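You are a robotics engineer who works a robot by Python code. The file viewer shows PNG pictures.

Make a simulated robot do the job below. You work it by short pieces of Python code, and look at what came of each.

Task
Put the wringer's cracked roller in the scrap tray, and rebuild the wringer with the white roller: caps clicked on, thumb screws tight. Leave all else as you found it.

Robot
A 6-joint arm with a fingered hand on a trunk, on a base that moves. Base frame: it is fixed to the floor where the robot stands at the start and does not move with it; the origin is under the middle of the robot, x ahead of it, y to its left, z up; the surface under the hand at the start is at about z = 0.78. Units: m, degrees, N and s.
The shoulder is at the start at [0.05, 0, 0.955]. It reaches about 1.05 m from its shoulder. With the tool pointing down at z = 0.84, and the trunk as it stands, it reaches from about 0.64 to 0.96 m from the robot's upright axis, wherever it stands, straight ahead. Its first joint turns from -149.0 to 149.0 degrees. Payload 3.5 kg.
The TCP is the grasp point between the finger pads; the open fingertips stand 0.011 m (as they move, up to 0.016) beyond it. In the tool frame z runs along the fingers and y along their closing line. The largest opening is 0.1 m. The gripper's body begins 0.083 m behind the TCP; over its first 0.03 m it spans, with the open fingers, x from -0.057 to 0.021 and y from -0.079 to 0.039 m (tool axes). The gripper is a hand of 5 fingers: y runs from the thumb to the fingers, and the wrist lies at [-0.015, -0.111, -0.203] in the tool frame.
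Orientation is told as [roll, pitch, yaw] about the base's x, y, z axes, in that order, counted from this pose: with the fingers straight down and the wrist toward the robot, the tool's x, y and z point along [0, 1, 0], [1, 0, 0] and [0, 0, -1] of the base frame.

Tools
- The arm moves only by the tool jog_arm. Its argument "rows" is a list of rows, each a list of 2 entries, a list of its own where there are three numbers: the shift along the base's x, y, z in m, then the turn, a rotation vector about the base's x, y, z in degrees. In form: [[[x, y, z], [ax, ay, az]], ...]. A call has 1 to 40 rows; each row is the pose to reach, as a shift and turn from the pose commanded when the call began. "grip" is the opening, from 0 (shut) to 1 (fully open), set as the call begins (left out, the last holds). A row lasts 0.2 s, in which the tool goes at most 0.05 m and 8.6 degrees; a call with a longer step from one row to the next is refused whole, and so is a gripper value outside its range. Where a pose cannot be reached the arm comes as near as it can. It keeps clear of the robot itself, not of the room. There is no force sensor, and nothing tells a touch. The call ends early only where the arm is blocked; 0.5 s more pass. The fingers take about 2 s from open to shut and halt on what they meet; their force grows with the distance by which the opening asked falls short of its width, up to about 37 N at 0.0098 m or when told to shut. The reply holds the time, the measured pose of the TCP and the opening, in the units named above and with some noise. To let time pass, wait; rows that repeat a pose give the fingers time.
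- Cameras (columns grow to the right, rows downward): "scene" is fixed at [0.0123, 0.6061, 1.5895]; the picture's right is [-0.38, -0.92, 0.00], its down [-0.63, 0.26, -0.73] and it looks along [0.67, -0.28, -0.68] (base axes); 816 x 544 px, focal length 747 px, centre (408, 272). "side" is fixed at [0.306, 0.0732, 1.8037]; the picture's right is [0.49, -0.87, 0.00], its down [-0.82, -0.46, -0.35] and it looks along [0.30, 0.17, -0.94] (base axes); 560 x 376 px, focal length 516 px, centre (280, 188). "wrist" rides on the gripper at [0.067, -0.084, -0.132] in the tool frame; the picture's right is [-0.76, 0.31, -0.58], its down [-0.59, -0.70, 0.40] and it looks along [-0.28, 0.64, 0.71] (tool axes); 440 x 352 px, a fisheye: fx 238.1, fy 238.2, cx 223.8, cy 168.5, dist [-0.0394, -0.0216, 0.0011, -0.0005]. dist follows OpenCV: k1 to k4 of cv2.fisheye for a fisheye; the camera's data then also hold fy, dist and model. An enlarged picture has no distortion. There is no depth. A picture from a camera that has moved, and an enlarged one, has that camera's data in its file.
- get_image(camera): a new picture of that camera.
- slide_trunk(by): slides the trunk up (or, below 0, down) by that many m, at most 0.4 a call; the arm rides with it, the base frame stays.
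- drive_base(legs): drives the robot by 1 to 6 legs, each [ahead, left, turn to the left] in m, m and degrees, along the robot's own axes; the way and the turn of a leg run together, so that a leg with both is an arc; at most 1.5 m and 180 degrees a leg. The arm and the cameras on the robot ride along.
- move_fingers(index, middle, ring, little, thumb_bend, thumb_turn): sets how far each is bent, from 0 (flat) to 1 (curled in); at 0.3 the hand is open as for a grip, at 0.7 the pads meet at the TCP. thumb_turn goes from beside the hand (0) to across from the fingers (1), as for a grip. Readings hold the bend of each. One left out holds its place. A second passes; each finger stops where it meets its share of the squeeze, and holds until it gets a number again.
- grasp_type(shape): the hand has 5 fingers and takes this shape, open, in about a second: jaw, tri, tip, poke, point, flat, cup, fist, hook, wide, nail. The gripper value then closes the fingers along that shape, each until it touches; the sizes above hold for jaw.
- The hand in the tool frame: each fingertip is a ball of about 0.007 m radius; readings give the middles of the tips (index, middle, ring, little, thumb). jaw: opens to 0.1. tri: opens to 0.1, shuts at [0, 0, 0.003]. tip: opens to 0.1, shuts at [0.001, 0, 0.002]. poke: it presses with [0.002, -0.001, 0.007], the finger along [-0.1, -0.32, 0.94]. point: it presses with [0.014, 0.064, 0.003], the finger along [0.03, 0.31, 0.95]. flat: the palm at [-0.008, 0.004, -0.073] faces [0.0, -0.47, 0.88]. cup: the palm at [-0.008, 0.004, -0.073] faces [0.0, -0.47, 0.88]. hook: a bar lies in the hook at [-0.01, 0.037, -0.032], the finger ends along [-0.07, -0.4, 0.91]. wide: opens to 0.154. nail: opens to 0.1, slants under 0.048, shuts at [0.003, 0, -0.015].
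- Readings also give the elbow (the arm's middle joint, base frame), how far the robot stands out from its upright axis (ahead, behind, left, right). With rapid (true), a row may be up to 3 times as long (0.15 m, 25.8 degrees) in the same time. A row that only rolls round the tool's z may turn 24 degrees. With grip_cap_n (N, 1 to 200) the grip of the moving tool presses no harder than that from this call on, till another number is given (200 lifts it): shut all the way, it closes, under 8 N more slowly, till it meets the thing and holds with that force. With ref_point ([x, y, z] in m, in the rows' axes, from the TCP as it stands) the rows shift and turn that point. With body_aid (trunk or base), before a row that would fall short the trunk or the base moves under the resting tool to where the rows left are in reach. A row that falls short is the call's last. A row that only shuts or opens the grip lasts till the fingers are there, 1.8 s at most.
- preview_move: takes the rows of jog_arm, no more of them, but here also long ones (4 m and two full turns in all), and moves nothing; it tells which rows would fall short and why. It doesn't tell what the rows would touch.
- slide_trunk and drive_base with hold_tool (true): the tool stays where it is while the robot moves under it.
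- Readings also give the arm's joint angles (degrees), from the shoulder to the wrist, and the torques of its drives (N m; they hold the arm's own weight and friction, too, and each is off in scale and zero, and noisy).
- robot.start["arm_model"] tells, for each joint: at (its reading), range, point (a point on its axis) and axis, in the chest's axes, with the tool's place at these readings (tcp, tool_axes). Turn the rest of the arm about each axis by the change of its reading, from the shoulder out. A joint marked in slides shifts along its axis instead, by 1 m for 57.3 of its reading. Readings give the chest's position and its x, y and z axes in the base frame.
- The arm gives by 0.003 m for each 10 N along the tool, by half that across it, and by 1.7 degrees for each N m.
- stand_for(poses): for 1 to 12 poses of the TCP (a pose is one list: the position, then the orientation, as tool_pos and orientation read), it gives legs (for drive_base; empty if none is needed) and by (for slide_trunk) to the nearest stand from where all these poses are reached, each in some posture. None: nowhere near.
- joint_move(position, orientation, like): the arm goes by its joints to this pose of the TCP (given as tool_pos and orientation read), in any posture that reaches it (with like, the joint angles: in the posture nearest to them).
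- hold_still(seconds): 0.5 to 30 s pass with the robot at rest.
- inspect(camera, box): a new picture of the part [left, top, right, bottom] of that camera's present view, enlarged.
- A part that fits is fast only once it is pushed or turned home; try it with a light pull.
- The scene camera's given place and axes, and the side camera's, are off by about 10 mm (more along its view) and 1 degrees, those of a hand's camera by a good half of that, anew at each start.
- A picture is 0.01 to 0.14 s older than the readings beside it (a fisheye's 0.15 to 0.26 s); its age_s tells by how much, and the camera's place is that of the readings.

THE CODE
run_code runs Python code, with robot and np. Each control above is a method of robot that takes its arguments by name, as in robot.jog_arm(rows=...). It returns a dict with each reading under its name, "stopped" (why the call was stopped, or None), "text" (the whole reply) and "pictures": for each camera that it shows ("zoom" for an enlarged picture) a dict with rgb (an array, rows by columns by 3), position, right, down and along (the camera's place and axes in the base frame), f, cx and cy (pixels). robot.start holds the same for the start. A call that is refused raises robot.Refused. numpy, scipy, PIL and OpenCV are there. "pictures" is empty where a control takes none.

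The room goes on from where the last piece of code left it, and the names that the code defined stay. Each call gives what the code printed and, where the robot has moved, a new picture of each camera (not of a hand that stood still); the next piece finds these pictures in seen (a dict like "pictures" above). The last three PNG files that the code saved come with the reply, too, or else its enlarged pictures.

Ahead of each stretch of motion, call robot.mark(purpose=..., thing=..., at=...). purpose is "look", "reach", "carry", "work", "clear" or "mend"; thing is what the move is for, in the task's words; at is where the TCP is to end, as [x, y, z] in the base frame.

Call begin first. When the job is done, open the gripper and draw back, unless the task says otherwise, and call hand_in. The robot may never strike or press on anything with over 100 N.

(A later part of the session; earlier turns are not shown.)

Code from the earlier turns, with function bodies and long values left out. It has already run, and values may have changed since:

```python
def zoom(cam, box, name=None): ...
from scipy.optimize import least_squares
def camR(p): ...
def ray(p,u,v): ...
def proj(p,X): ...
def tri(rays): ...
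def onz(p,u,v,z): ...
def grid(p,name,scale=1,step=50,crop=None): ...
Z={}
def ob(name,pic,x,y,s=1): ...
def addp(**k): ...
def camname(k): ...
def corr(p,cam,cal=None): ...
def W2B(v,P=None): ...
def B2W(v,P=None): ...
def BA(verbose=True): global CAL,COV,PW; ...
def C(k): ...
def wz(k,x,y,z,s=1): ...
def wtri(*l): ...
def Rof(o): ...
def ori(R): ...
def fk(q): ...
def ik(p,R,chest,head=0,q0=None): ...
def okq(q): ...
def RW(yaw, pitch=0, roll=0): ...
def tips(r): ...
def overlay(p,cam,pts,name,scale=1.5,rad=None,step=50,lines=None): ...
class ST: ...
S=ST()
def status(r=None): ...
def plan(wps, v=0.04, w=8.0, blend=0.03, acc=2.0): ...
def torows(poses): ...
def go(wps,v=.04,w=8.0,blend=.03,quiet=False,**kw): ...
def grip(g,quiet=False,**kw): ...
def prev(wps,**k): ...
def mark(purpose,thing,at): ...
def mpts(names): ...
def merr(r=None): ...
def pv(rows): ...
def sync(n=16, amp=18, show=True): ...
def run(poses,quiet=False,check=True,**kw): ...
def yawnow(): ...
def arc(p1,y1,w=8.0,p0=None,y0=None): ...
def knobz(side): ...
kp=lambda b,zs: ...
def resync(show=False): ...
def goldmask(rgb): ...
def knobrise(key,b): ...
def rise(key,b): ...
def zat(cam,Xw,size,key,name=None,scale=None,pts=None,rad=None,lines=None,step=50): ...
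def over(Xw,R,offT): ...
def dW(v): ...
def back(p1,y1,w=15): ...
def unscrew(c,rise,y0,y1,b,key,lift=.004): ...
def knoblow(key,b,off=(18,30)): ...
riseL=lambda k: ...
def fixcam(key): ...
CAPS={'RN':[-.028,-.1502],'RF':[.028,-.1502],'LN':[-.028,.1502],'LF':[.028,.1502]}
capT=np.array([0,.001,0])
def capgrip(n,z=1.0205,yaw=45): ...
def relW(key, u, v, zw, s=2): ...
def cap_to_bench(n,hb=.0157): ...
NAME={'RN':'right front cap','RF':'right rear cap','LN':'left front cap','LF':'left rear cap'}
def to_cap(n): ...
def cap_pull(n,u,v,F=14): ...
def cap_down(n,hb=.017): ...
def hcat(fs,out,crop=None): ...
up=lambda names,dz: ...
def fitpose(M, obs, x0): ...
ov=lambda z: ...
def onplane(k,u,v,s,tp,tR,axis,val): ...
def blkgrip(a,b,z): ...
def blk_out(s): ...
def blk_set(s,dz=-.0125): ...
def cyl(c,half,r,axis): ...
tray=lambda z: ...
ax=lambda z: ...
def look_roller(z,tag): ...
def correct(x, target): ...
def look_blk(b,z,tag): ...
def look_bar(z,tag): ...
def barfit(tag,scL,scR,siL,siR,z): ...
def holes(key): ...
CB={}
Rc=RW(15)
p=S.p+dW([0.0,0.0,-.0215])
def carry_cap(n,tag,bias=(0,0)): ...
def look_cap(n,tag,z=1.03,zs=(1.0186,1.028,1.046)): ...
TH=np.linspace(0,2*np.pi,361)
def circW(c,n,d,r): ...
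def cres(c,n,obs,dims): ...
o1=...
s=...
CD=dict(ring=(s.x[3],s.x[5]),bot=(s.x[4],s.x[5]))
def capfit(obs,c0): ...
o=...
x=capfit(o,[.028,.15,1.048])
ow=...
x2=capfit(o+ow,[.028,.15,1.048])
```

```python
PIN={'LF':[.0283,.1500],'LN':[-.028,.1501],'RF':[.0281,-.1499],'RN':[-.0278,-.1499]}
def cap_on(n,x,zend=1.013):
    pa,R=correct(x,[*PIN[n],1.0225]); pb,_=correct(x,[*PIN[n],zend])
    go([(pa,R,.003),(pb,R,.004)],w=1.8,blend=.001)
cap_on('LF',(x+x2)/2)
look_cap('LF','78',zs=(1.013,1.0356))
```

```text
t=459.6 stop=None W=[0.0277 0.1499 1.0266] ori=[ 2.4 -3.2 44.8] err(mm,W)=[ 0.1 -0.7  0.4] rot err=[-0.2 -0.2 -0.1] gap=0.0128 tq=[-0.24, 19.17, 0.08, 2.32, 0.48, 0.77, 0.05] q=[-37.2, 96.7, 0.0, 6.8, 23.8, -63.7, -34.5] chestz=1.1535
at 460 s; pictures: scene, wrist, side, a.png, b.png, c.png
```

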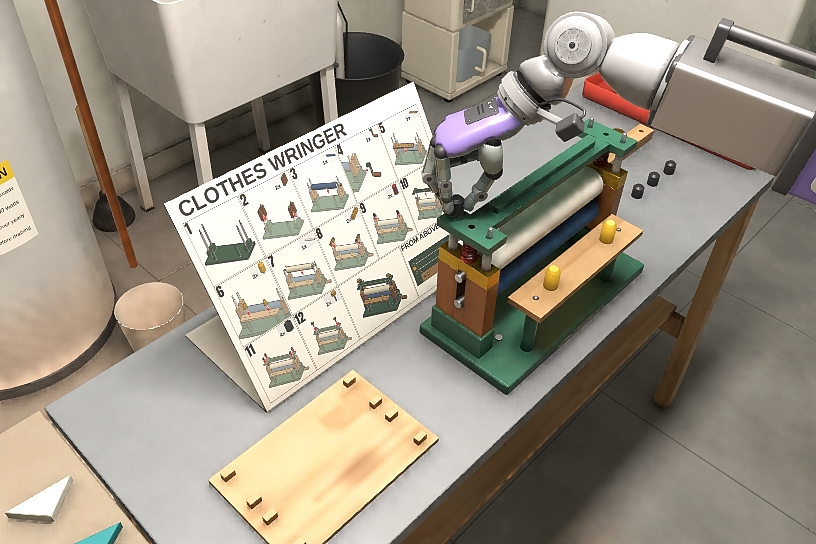

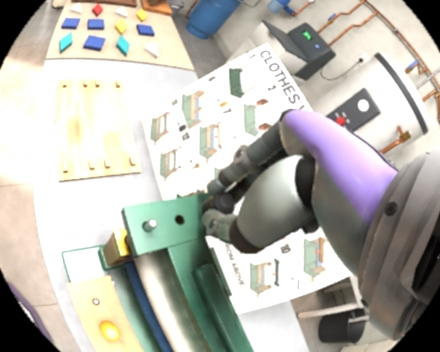

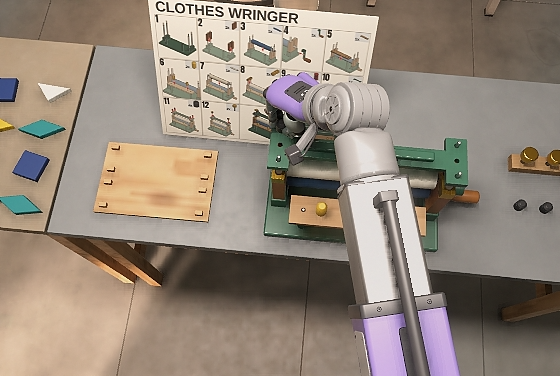

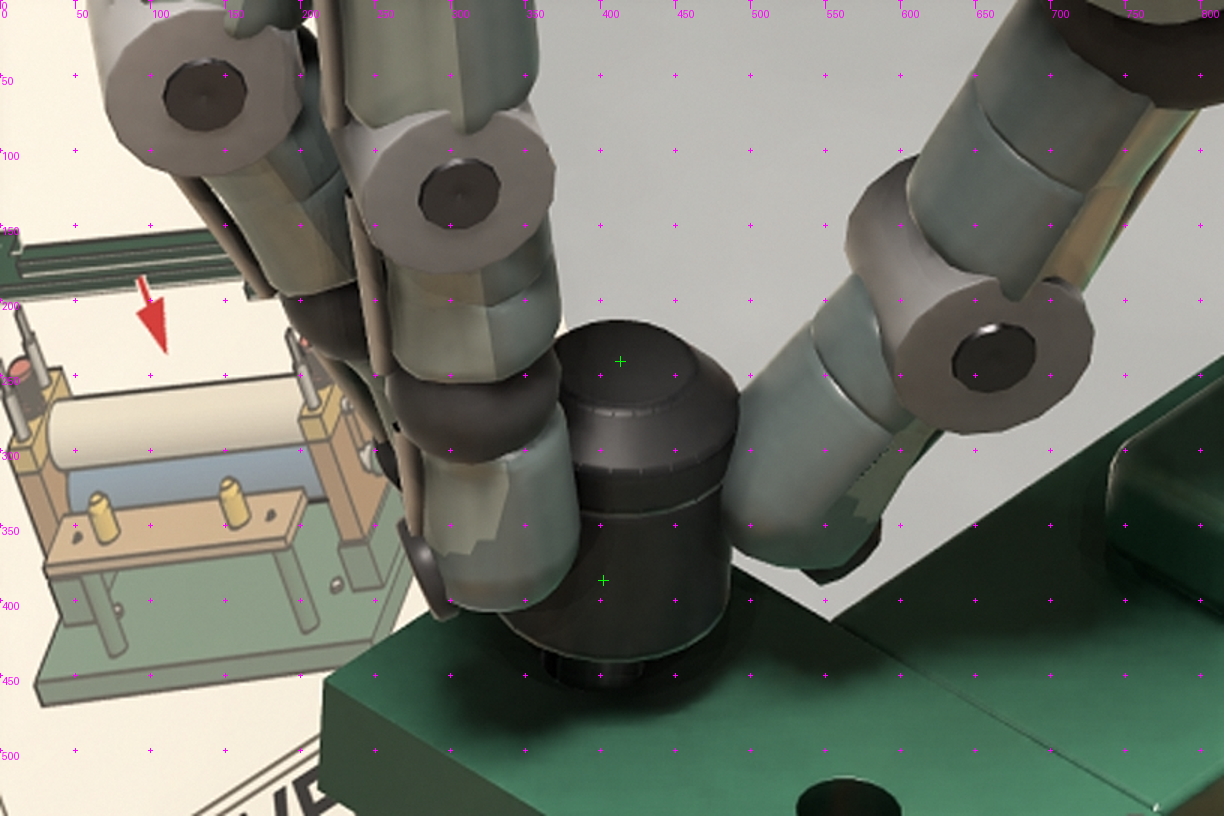

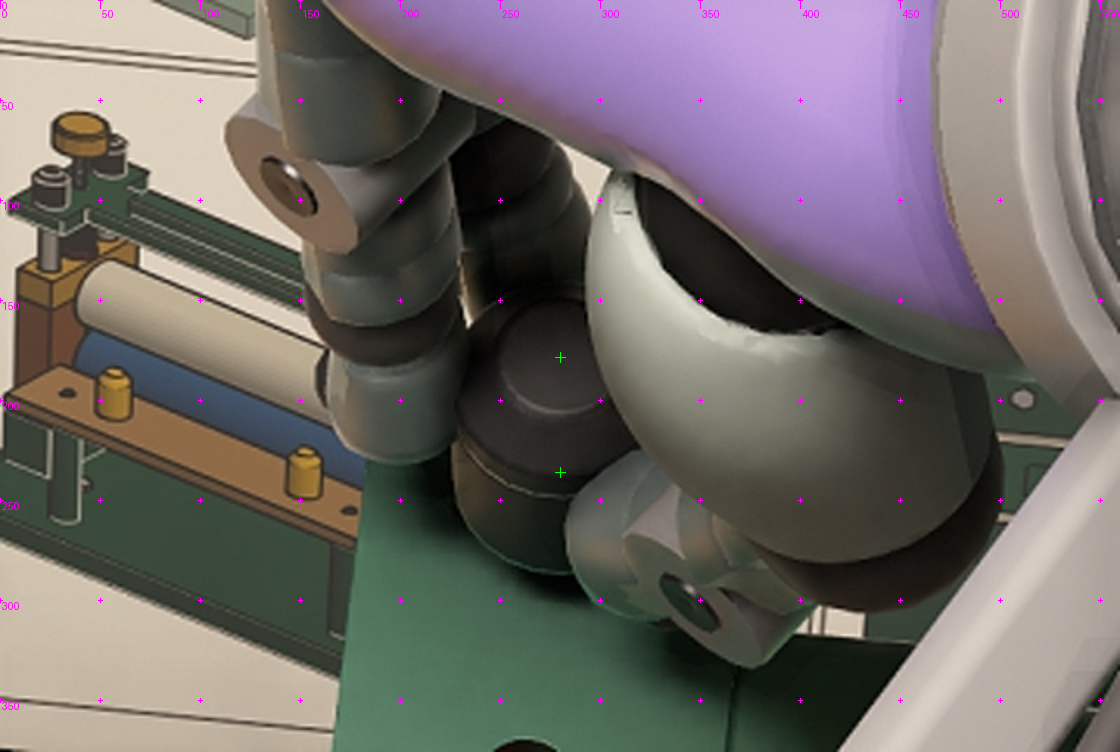

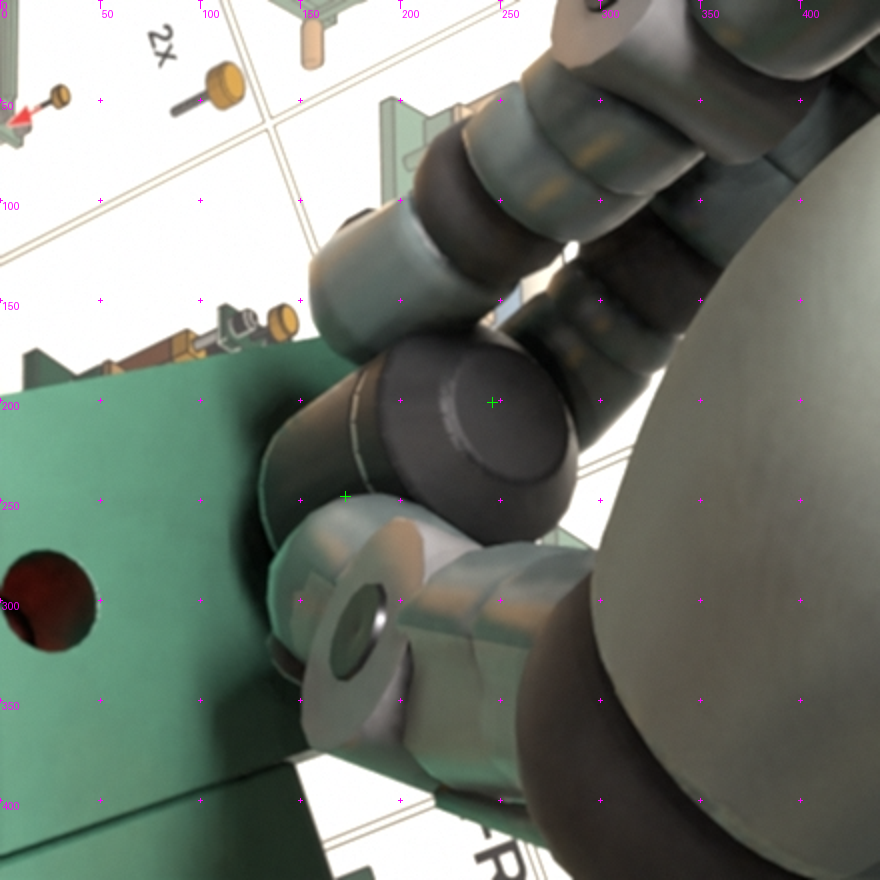

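```python
p0=S.p.copy(); R=S.R.copy()
mark('work','left rear cap',p0-[0,0,.0076])
run([(p0-[0,0,d],R) for d in (.003,.006,.008,.0095,.011)])
print([S.r['fingertips'][k] for k in (0,1,4)])
look_cap('LF','79',zs=(1.0054,1.028))
```

```text
t=460.9 stop=None W=[0.0268 0.1519 1.019 ] ori=[ 2.4 -3.3 44.8] err(mm,W)=[-0.8  1.3  3.8] rot err=[-0.1 -0.2 -0.1] gap=0.0129 tq=[-0.84, 12.22, -0.06, 1.82, -0.32, 0.05, 0.01] q=[-37.3, 95.9, 0.0, 6.7, 24.0, -62.7, -34.8] chestz=1.1531
[[0.0082, 0.0094, 0.0028], [-0.0096, 0.0126, 0.0031], [0.0002, -0.0143, 0.0019]]
at 461 s; pictures: scene, wrist, side, a.png, b.png, c.png
```

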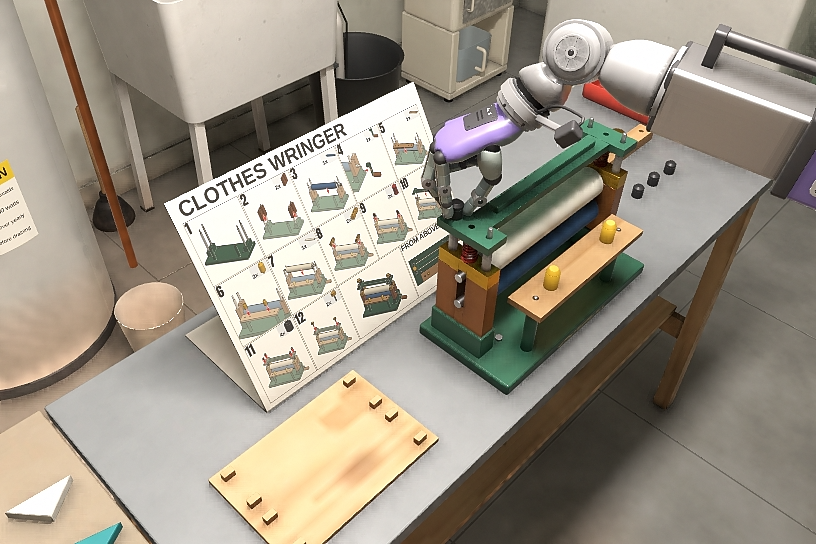

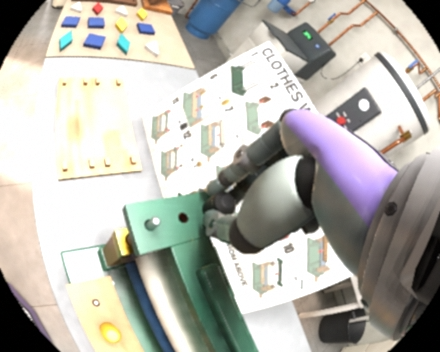

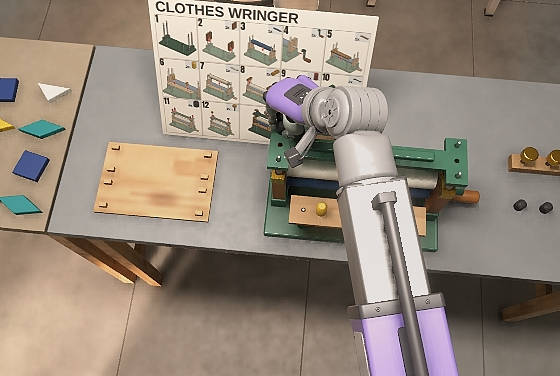

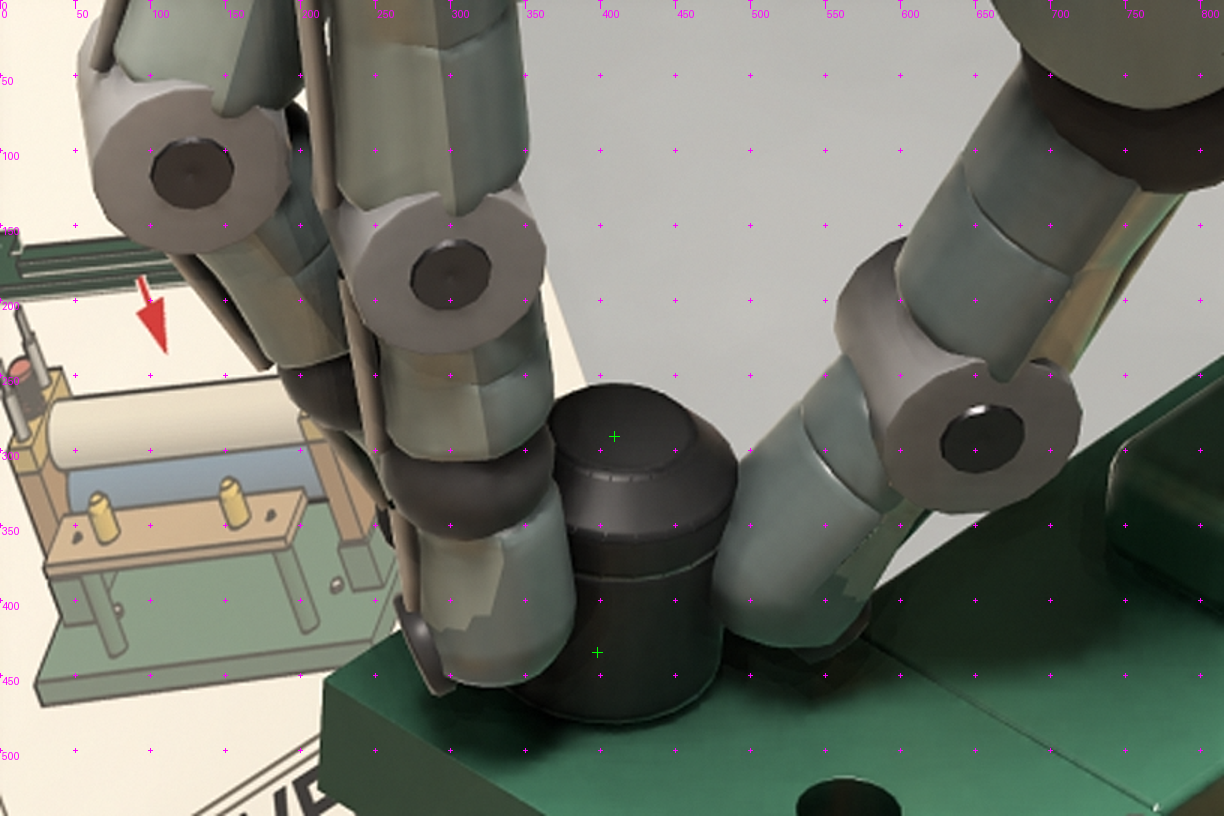

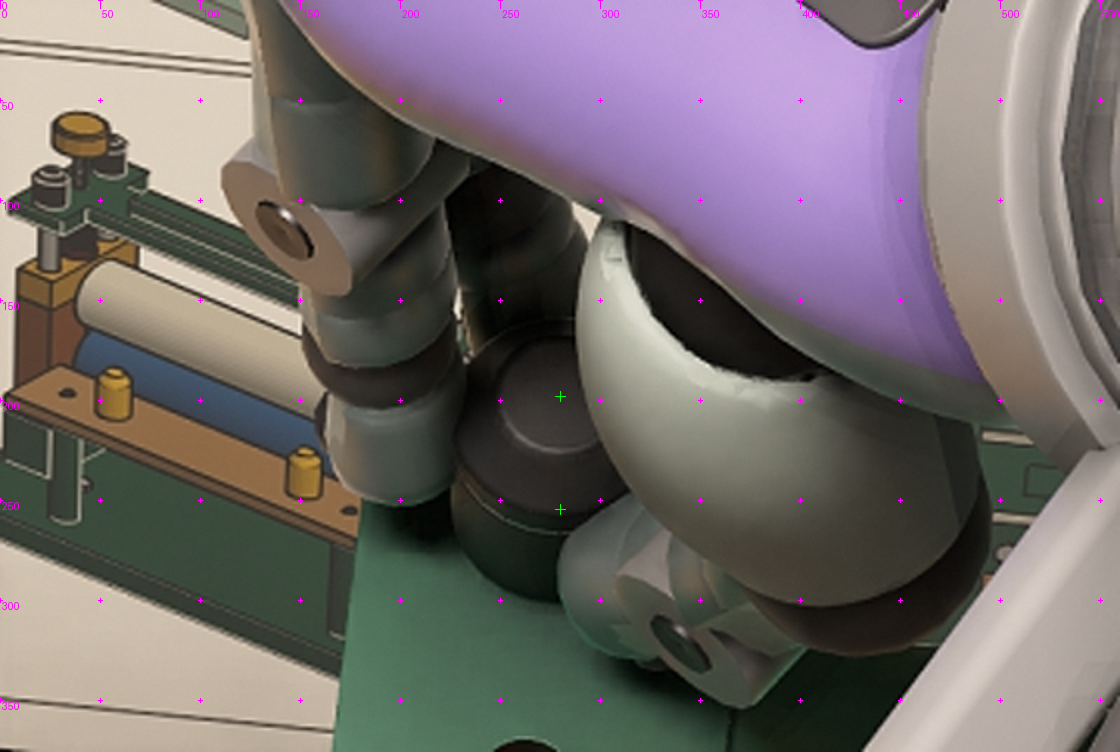

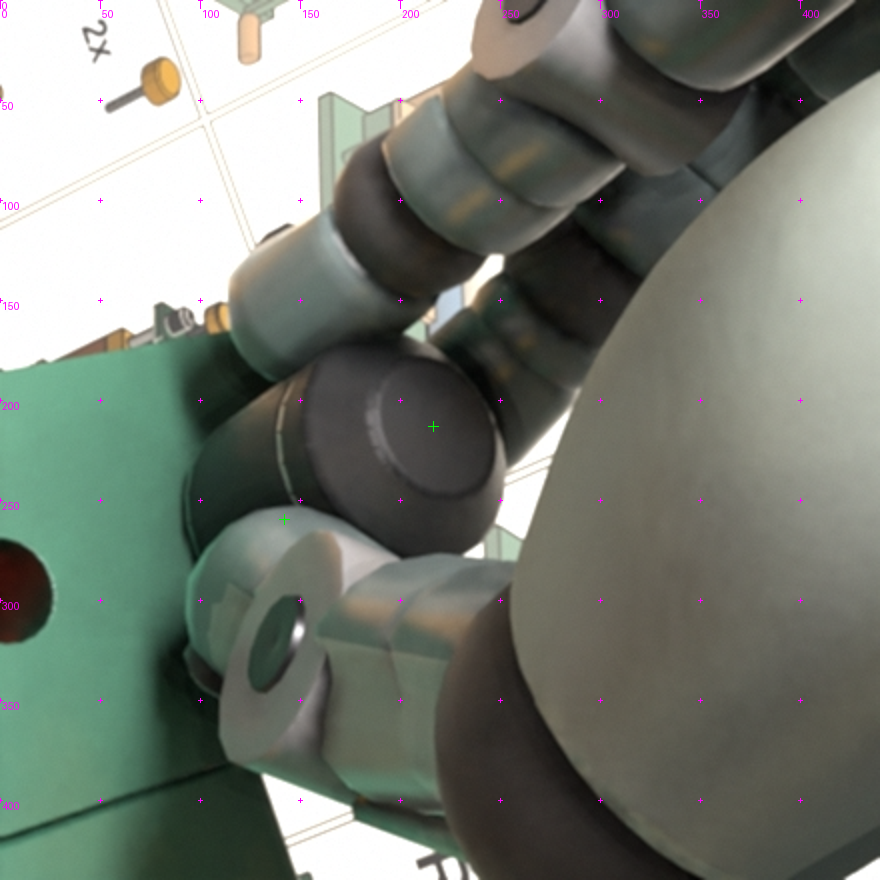

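```python
print(sorted(Z.keys()))
def warp_to(src,dst,X):
    # resample zoom picture src into the view of zoom picture dst (same camera)
    import cv2
    a,b=C(src),C(dst)
    K=lambda c:np.array([[c['f'],0,c['cx']],[0,c['f'],c['cy']],[0,0,1]]); Rm=lambda c:np.array([c['right'],c['down'],c['along']])
    Hm=K(b)@Rm(b)@Rm(a).T@np.linalg.inv(K(a))
    return cv2.warpPerspective(Z[src]['rgb'],Hm,Z[dst]['rgb'].shape[1::-1],flags=cv2.INTER_CUBIC)
im=warp_to('scL','sc79',None)
Z['scO79']=dict(Z['sc79']); Z['scO79']['rgb']=im
overlay(Z['scO79'],'scene',[W2B([*CAPS['LF'],q]) for q in (1.0054,1.028)],'a.png',1.5,None,50,None)
print(wtri(('sc79',621,427,1.5),('si79',561,391,2)))
```

```text
['sc0', 'sc10R', 'sc11R', 'sc12R0', 'sc12R1', 'sc12R2', 'sc13', 'sc17', 'sc18L2', 'sc18L3', 'sc18L4', 'sc18L5', 'sc18L6', 'sc18L7', 'sc18L8', 'sc18L9', 'sc23', 'sc24', 'sc25', 'sc26', 'sc27', 'sc28', 'sc30', 'sc31L', 'sc31R', 'sc32L', 'sc32R', 'sc33', 'sc36', 'sc37', 'sc38', 'sc40', 'sc41', 'sc42', 'sc45L', 'sc45R', 'sc46', 'sc4R', 'sc57', 'sc58', 'sc59', 'sc5R', 'sc62', 'sc63', 'sc64', 'sc6R', 'sc77', 'sc78', 'sc79', 'sc7R', 'sc8R', 'sc9R', 'scB', 'scB0LF', 'scB0LN', 'scB0RF', 'scB54', 'scB55', 'scB56', 'scB60', 'scB61', 'scBL', 'scBLF', 'scBLN', 'scBR', 'scBRF', 'scC74', 'scC75', 'scF1', 'scF2', 'scHL', 'scHR', 'scKR', 'scL', 'scL2', 'scL47', 'scL48', 'scL50', 'scL51', 'scL52', 'scL53', 'scL65', 'scL67', 'scL68', 'scL69', 'scL70', 'scL71', 'scL72', 'scL73', 'scM68', 'scPLF', 'scPLN', 'scPRF', 'scR', 'scR47', 'scR48', 'scR50', 'scR51', 'scR52', 'scR60', 'scR67', 'scR68', 'scR69', 'scR70', 'scR71', 'scR72', 'scR73', 'scRL', 'scS0L', 'scS0R', 'scSL', 'scSR', 'scT', 'scT2', 'scT3', 'scT4', 'scW', 'scb65', 'scb66', 'scbL', 'scbR', 'scbR66', 'si0', 'si13', 'si14', 'si15', 'si16', 'si20', 'si21',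 'si26', 'si32L', 'si32R', 'si33', 'si34', 'si35', 'si36', 'si37', 'si40', 'si42L', 'si42R', 'si45', 'si57', 'si58', 'si59', 'si5R', 'si62', 'si63', 'si64', 'si77', 'si78', 'si79', 'siB55', 'siB56', 'siBL', 'siBL54', 'siBR', 'siBR54', 'siC74', 'siC75', 'siC76', 'siF1', 'siK', 'siKR', 'siL', 'siL1', 'siL47', 'siL48', 'siL50', 'siL51', 'siL52', 'siL67', 'siL68', 'siL69', 'siL70', 'siL71', 'siL72', 'siL73', 'siR', 'siR2', 'siR47', 'siR48', 'siR50', 'siR51', 'siR52', 'siR67', 'siR68', 'siR69', 'siR70', 'siR71', 'siR72', 'siR73', 'siRt', 'siW', 'sib65', 'sibL', 'sibR', 'w0B', 'w0L', 'w0R', 'w0_', 'w13', 'w14', 'w15', 'w16', 'w19', 'w1F', 'w1K', 'w1R', 'w20', 'w21', 'w22', 'w23', 'w24', 'w25', 'w26', 'w27', 'w2K', 'w2R', 'w30', 'w34', 'w36', 'w37', 'w38', 'w3R', 'w40', 'w41', 'w43', 'w44', 'w46', 'w4R', 'w5R', 'w6R', 'w77', 'w78', 'w79', 'w7a', 'w7b', 'wB60', 'wBL', 'wBM', 'wB_LF', 'wB_LN', 'wB_RF', 'wB_RN', 'wC75', 'wC76', 'wG_LF', 'wG_LN', 'wG_RF', 'wHL', 'wHR', 'wKL', 'wKR', 'wM68', 'wRG', 'wSL', 'wSR']
(array([0.0277, 0.1501, 1.0292]), array([0.2, 0.2]))
at 461 s; pictures: a.png
```

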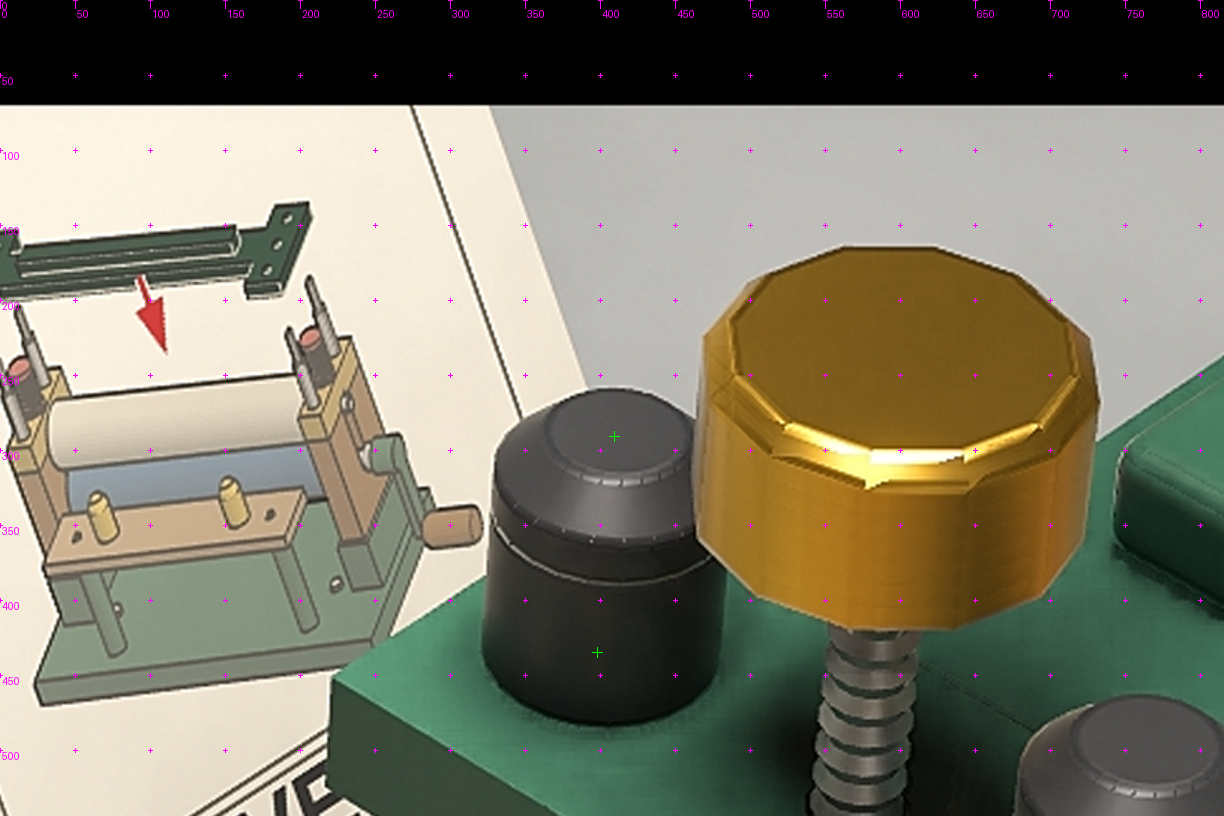

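```python
p0=S.p.copy(); R=S.R.copy()
run([(p0+[0,0,d],R) for d in (.002,.0035,.005,.0065,.008)],grip_cap_n=2.5)
print([S.r['fingertips'][k] for k in (0,1,4)])
look_cap('LF','80',zs=(1.0054,1.028))
```

```text
t=462.4 stop=None W=[0.028  0.1508 1.0231] ori=[ 2.4 -3.2 44.8] err(mm,W)=[ 0.3  0.2 -0.1] rot err=[-0.2 -0.2 -0.1] gap=0.0124 tq=[0.25, 17.68, 0.4, 2.69, 0.44, 0.74, 0.11] q=[-37.3, 96.4, 0.0, 6.7, 23.8, -63.3, -34.6] chestz=1.1528
[[0.0078, 0.0135, 0.0029], [-0.0094, 0.0132, 0.0036], [0.0002, -0.0158, 0.0036]]
at 462 s; pictures: scene, wrist, side, a.png, b.png, c.png
```

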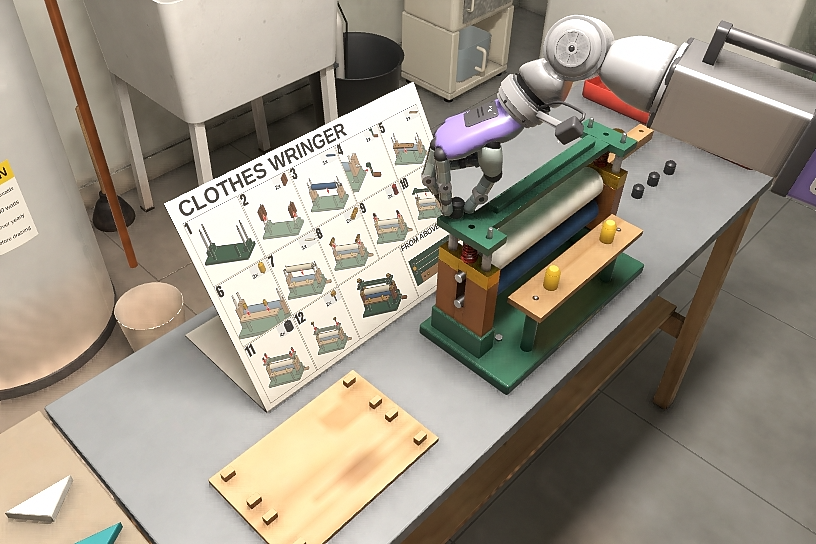

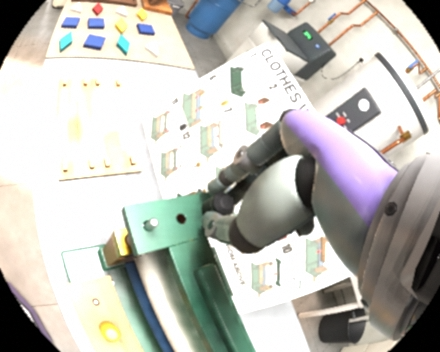

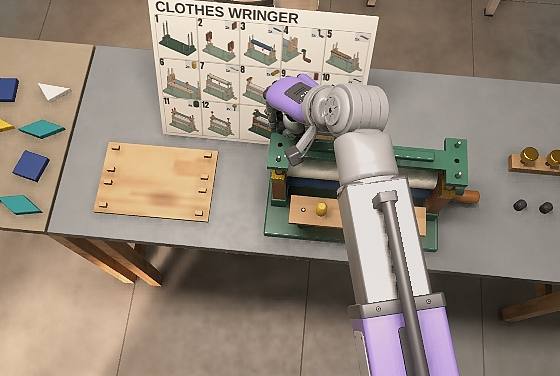

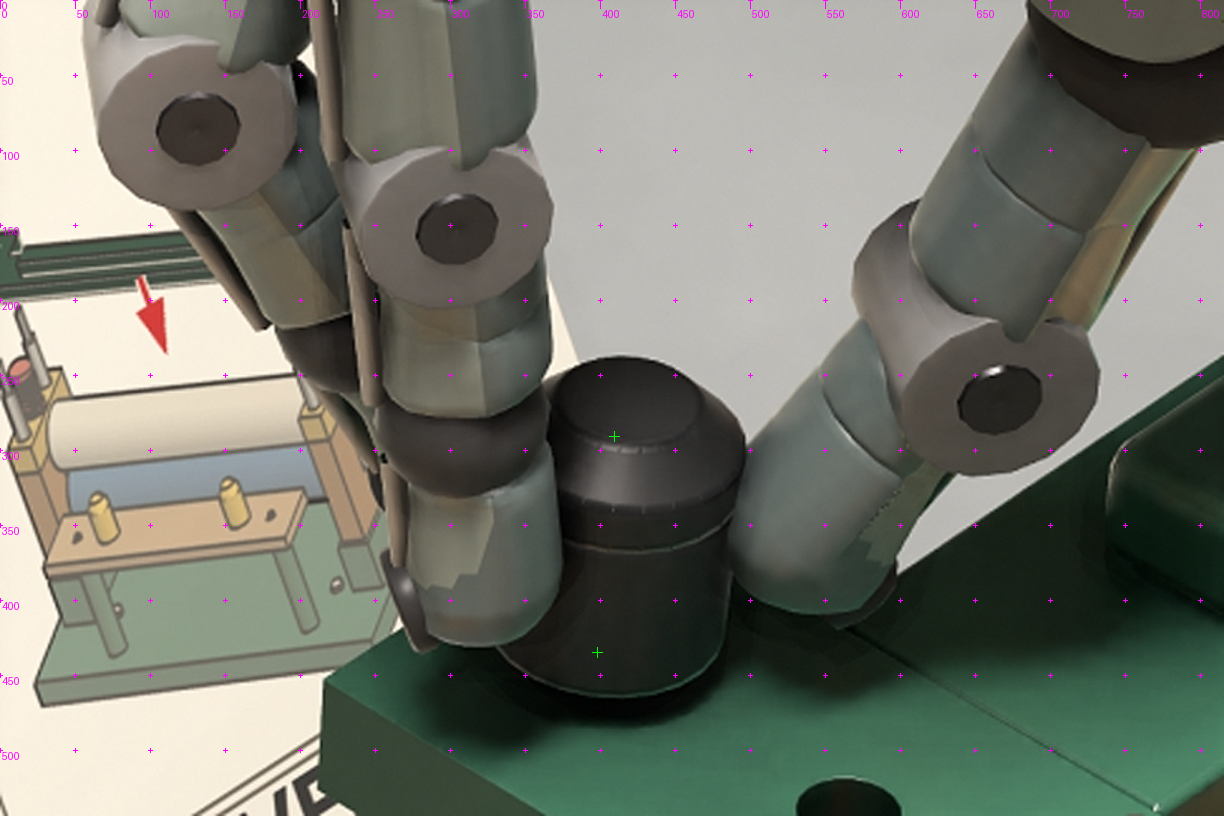

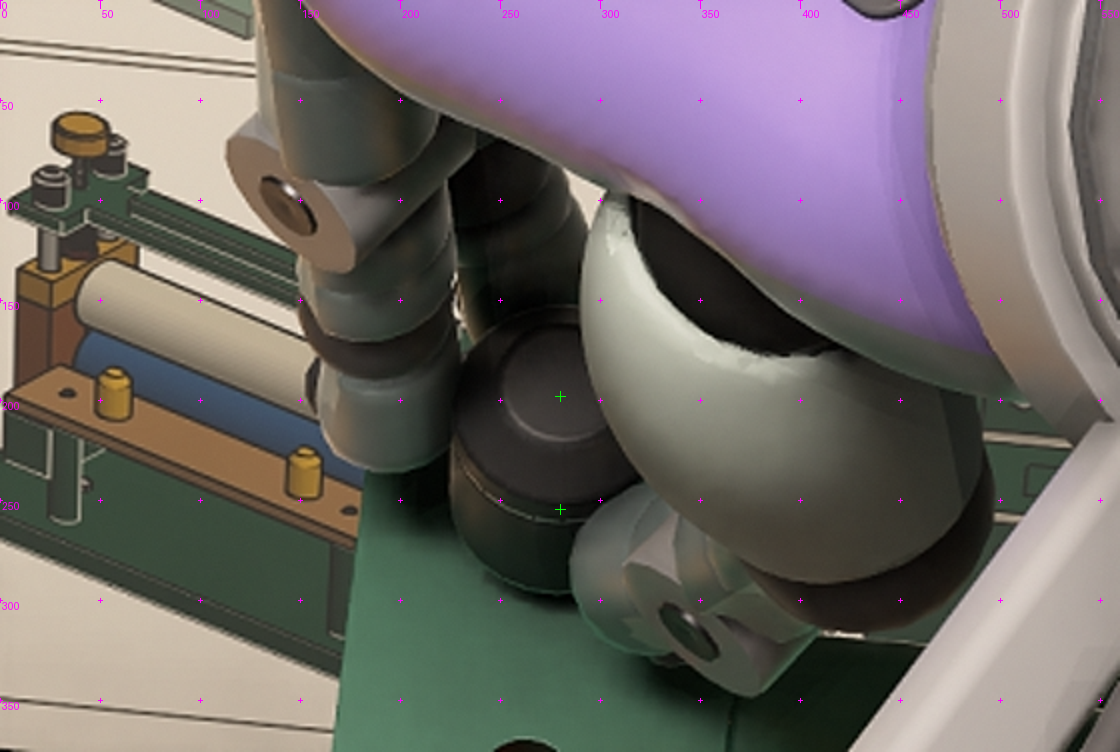

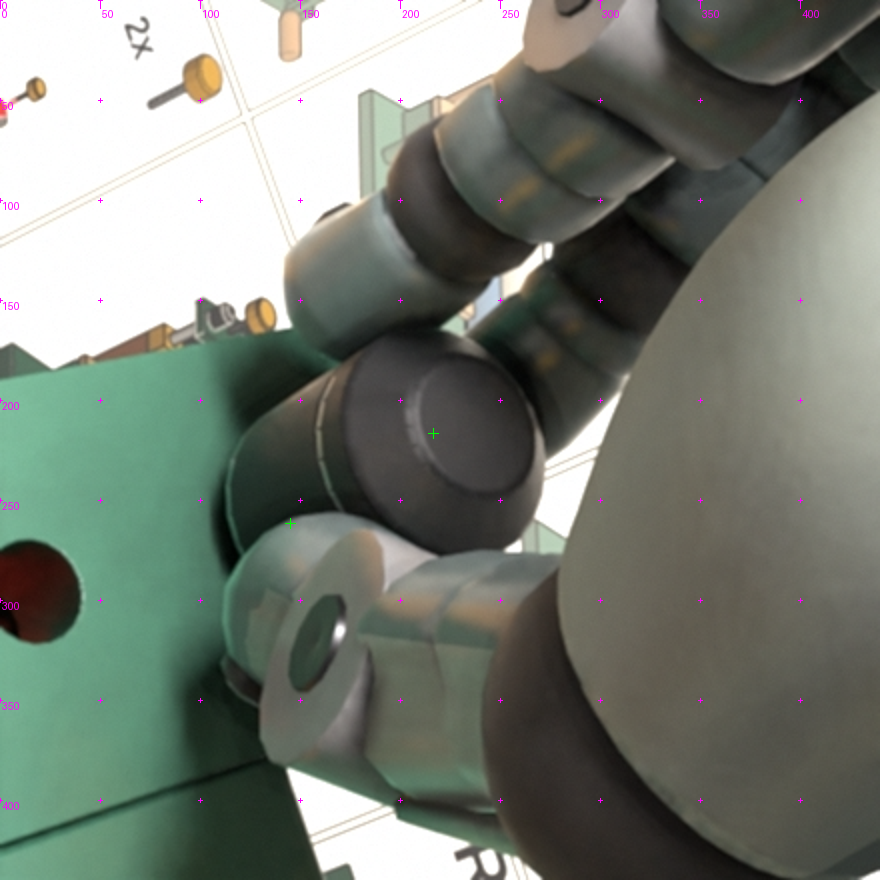

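```python
p0=S.p.copy(); R=S.R.copy()
mark('mend','left rear cap',p0-[0,0,.004])
run([(p0+[0,0,d],R) for d in (.003,.008,.0115)],grip_cap_n=12,quiet=True)
zat('scene',[*CAPS['LF'],1.03],80,'sc81a','b.png',pts=[W2B([*CAPS['LF'],q]) for q in (1.0205,1.0431)])
mark('work','left rear cap',p0-[0,0,.004])
run([(p0+[0,0,d],R) for d in (.009,.005,.001,-.003,-.006,-.009,-.0115)],grip_cap_n=20)
print([S.r['fingertips'][k] for k in (0,1,4)])
zat('scene',[*CAPS['LF'],1.03],80,'sc81','a.png',pts=[W2B([*CAPS['LF'],q]) for q in (1.0054,1.028)])
```

```text
t=465.3 stop=None W=[0.0283 0.1509 1.0178] ori=[ 2.4 -3.5 44.7] err(mm,W)=[0.7 0.3 6.1] rot err=[ 0.1 -0.3 -0.2] gap=0.0124 tq=[-2.17, 9.28, 0.23, -2.12, -0.23, -1.16, 0.05] q=[-37.3, 95.7, 0.0, 6.7, 24.0, -62.4, -34.9] chestz=1.1523
[[0.0085, 0.0098, 0.0032], [-0.0058, 0.0118, 0.0034], [0.001, -0.014, 0.0021]]
at 465 s; pictures: scene, wrist, side, b.png, a.png
```

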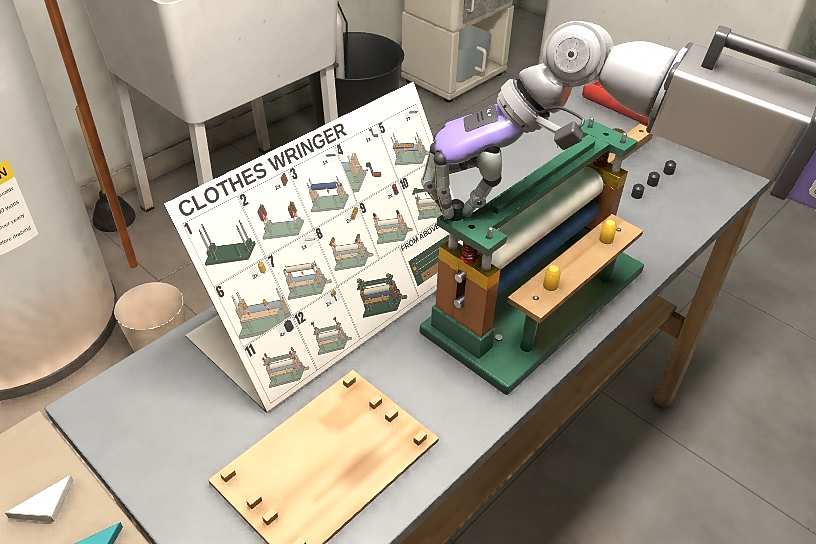

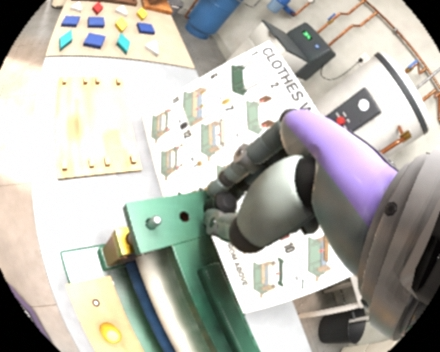

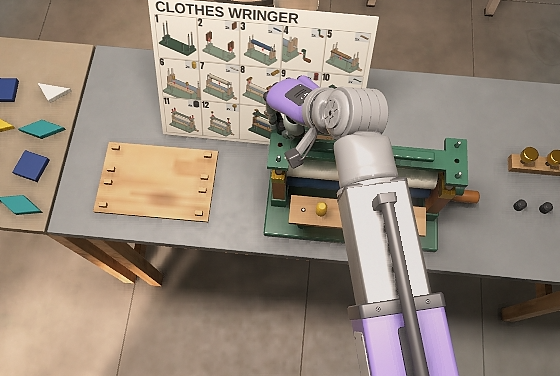

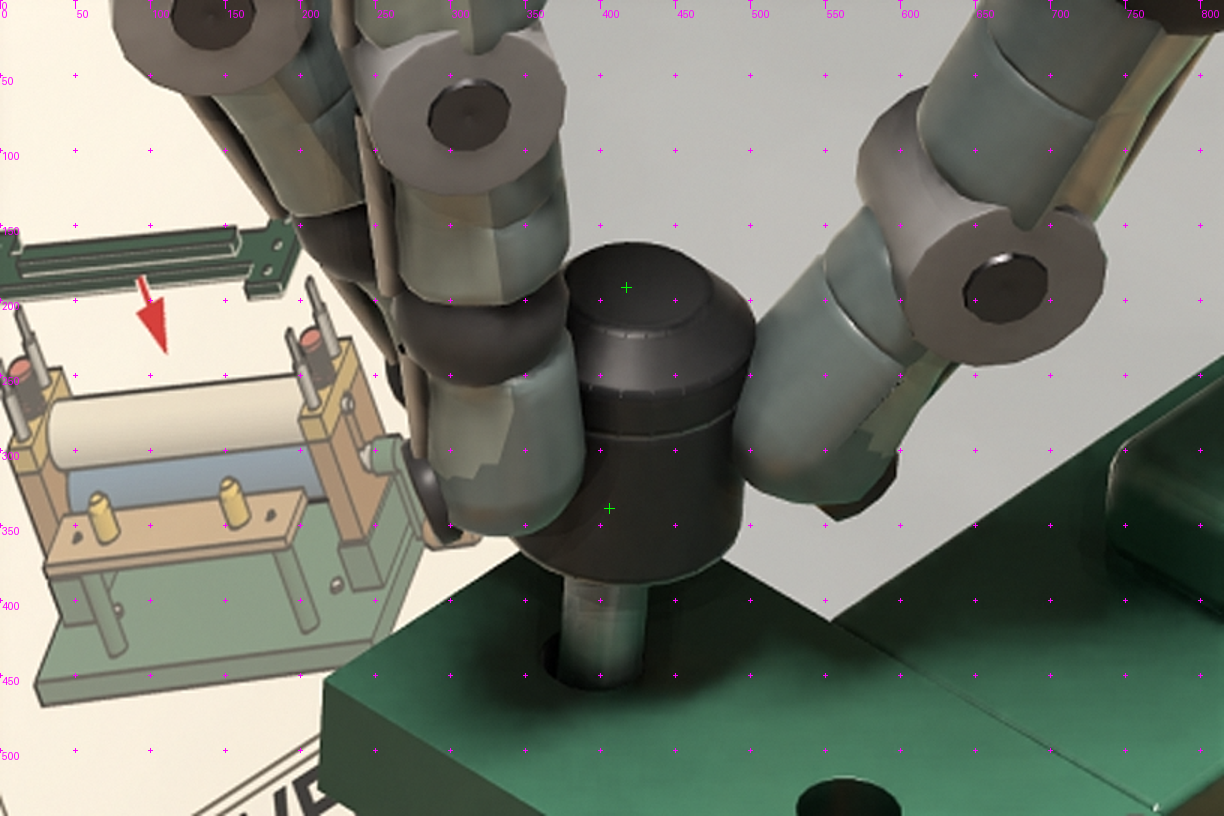

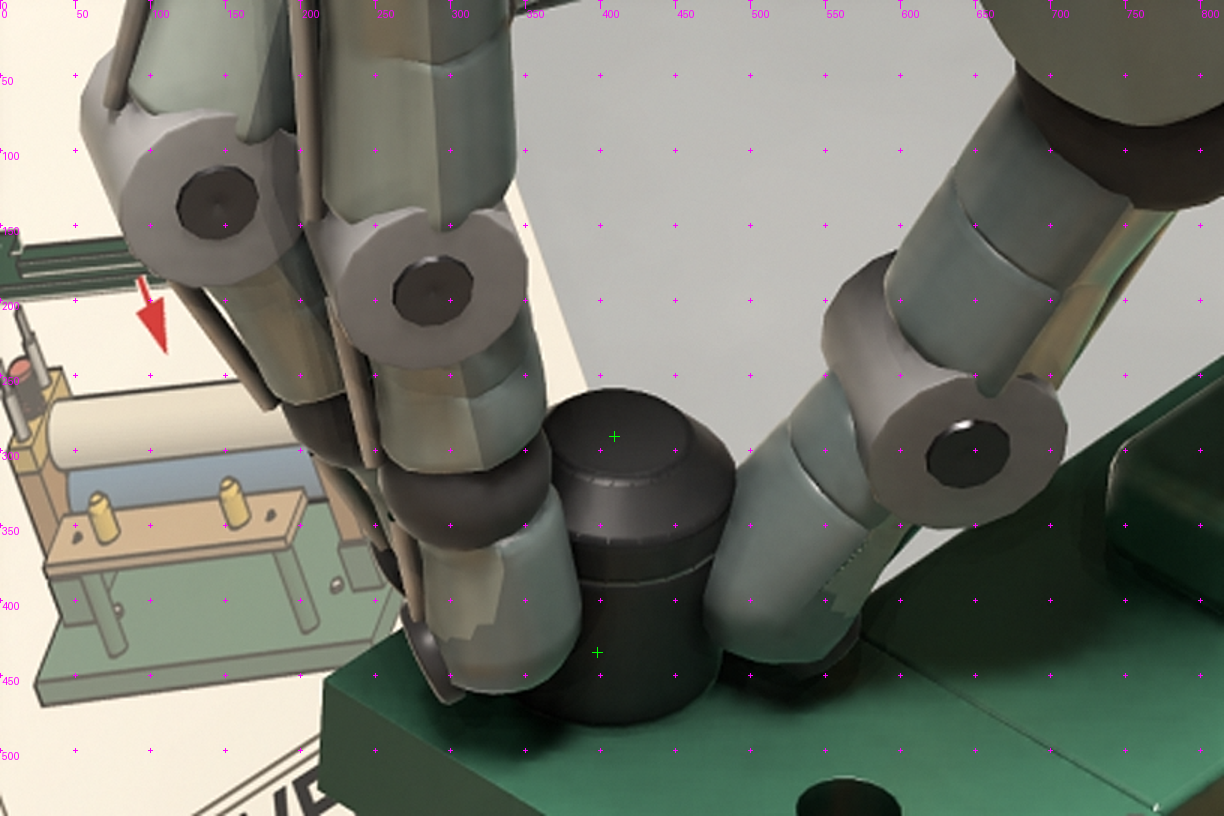

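```python
p0=S.p.copy(); R=S.R.copy()
run([(p0+[0,0,d],R) for d in (.0025,.005,.007,.009,.0105)],grip_cap_n=2.5)
print([S.r['fingertips'][k] for k in (0,1,4)])
zat('scene',[*CAPS['LF'],1.03],80,'sc82','a.png',pts=[W2B([*CAPS['LF'],q]) for q in (1.0054,1.028)])
```

```text
t=466.8 stop=None W=[0.028  0.1512 1.0197] ori=[ 2.4 -3.1 44.8] err(mm,W)=[ 0.4  0.6 -2.5] rot err=[-0.3 -0.2 -0.1] gap=0.0102 tq=[0.36, 22.01, -0.11, 1.63, 0.75, 0.92, 0.15] q=[-37.2, 96.2, 0.0, 6.7, 24.0, -63.2, -34.8] chestz=1.1529
[[0.0091, 0.0121, 0.0029], [-0.0092, 0.0138, 0.0036], [-0.0006, -0.0152, 0.004]]
at 467 s; pictures: scene, wrist, side, a.png
```

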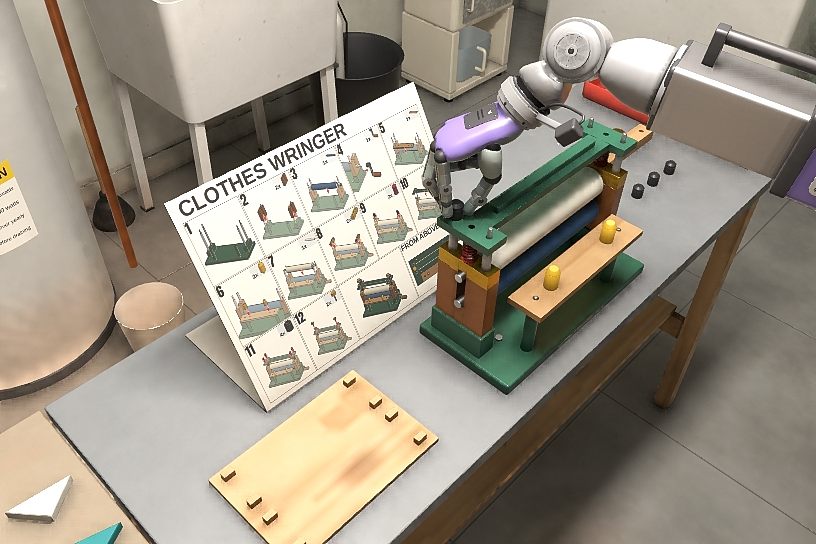

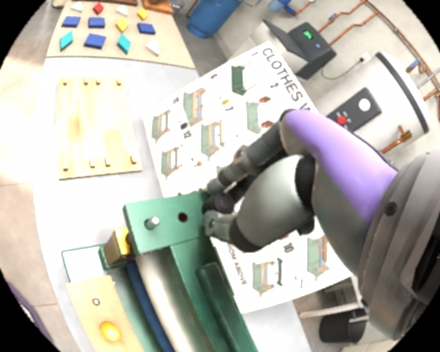

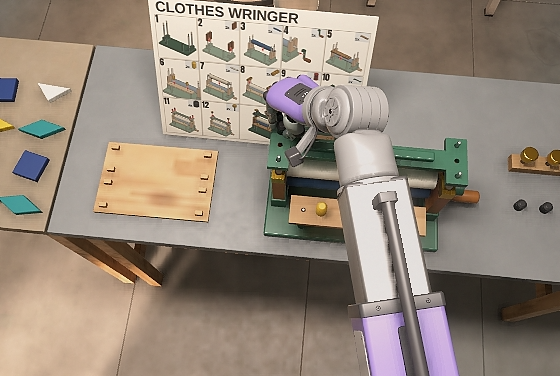

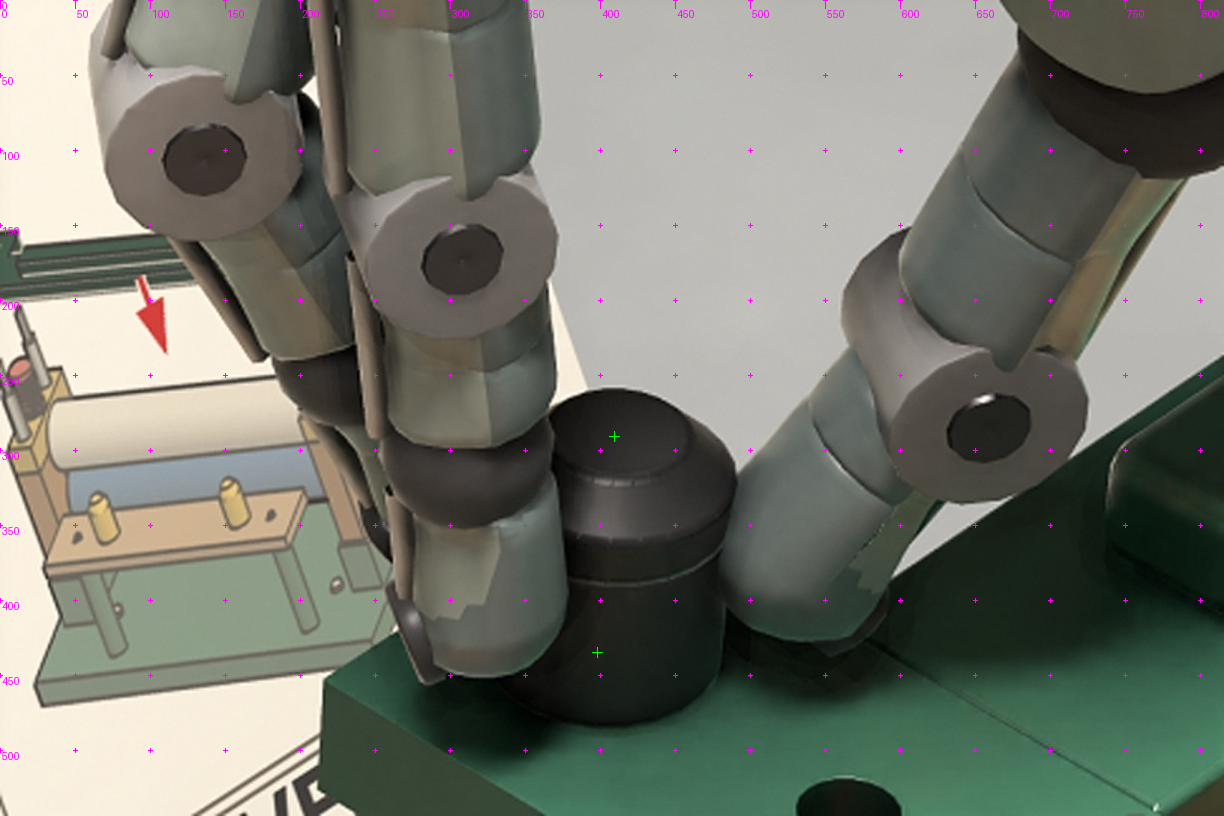

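```python
def leave_cap(n):
    mark('clear',NAME[n],S.p+[0,0,.045])
    run([(S.p-[0,0,.002],S.R)],quiet=True,grip=.42,grip_cap_n=12); resync()
def fetch_cap(n,frm,stop=False):
    p0=S.p.copy(); w0=B2W(p0)
    tg=over([CB[n][0],CB[n][1],.7973],Rc,capT)
    mark('reach',NAME[n],tg)
    wp=[(p0+[0,0,.045],S.R,.035)]
    if frm[0]=='L': wp+=[(W2B([.01,-.10,1.07]),RW(30)),(W2B([.01,-.27,1.05]),RW(18))]
    else: wp+=[(W2B([w0[0]*.5,-.26,1.06]),RW(25))]
    wp+=[(tg+[0,0,.11],Rc),(tg+[0,0,.022],Rc,.022)]
    if not stop: wp+=[(tg,Rc,.011)]
    go(wp,v=.045,blend=.04)
    if stop: return
    zat('wrist',CB[n],90,'wF'+n)
    run([(tg,Rc)]*3,grip=0,grip_cap_n=12)
    print([S.r['fingertips'][k] for k in (0,1,4)])
    return .008<S.r['finger_gap']<.019
leave_cap('LF')
if fetch_cap('LN','LF'): carry_cap('LN','83',bias=(0,.0012))
```

```text
t=473.0 stop=None W=[ 0.0085 -0.3481  0.7989] ori=[-0.2 -0.2 15.2] err(mm,W)=[-2.  -1.3  1.6] rot err=[-0.  -0.3  0.2] gap=0.0416 tq=[-0.46, 18.24, -0.04, -7.23, 0.52, 0.42, 0.18] q=[6.1, 75.8, 0.0, 8.1, 32.6, -52.2, -59.7] chestz=1.1527
t=474.9 stop=None W=[ 0.0084 -0.348   0.7991] ori=[-0.2 -0.2 15.2] err(mm,W)=[-2.1 -1.3  1.8] rot err=[-0.  -0.3  0.2] gap=0.0122 tq=[-0.69, 17.49, 0.21, -6.03, 0.55, 0.4, 0.07] q=[6.1, 75.8, 0.0, 8.1, 32.5, -52.2, -59.7] chestz=1.1527
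[[0.0077, 0.0144, 0.0026], [-0.0084, 0.0098, 0.0047], [0.0005, -0.014, 0.0027]]
t=479.4 stop=None W=[-0.028   0.1515  1.0411] ori=[ 0.2  0.  44.9] err(mm,W)=[0.7 0.8 1.1] rot err=[ 0.1  0.2 -0.1] gap=0.0091 tq=[-0.03, 17.03, 0.41, 3.48, 0.45, 0.79, 0.07] q=[-40.1, 99.4, 0.0, 4.2, 18.1, -66.8, -30.5] chestz=1.1527
at 479 s; pictures: scene, wrist, side, a.png, b.png, c.png
```

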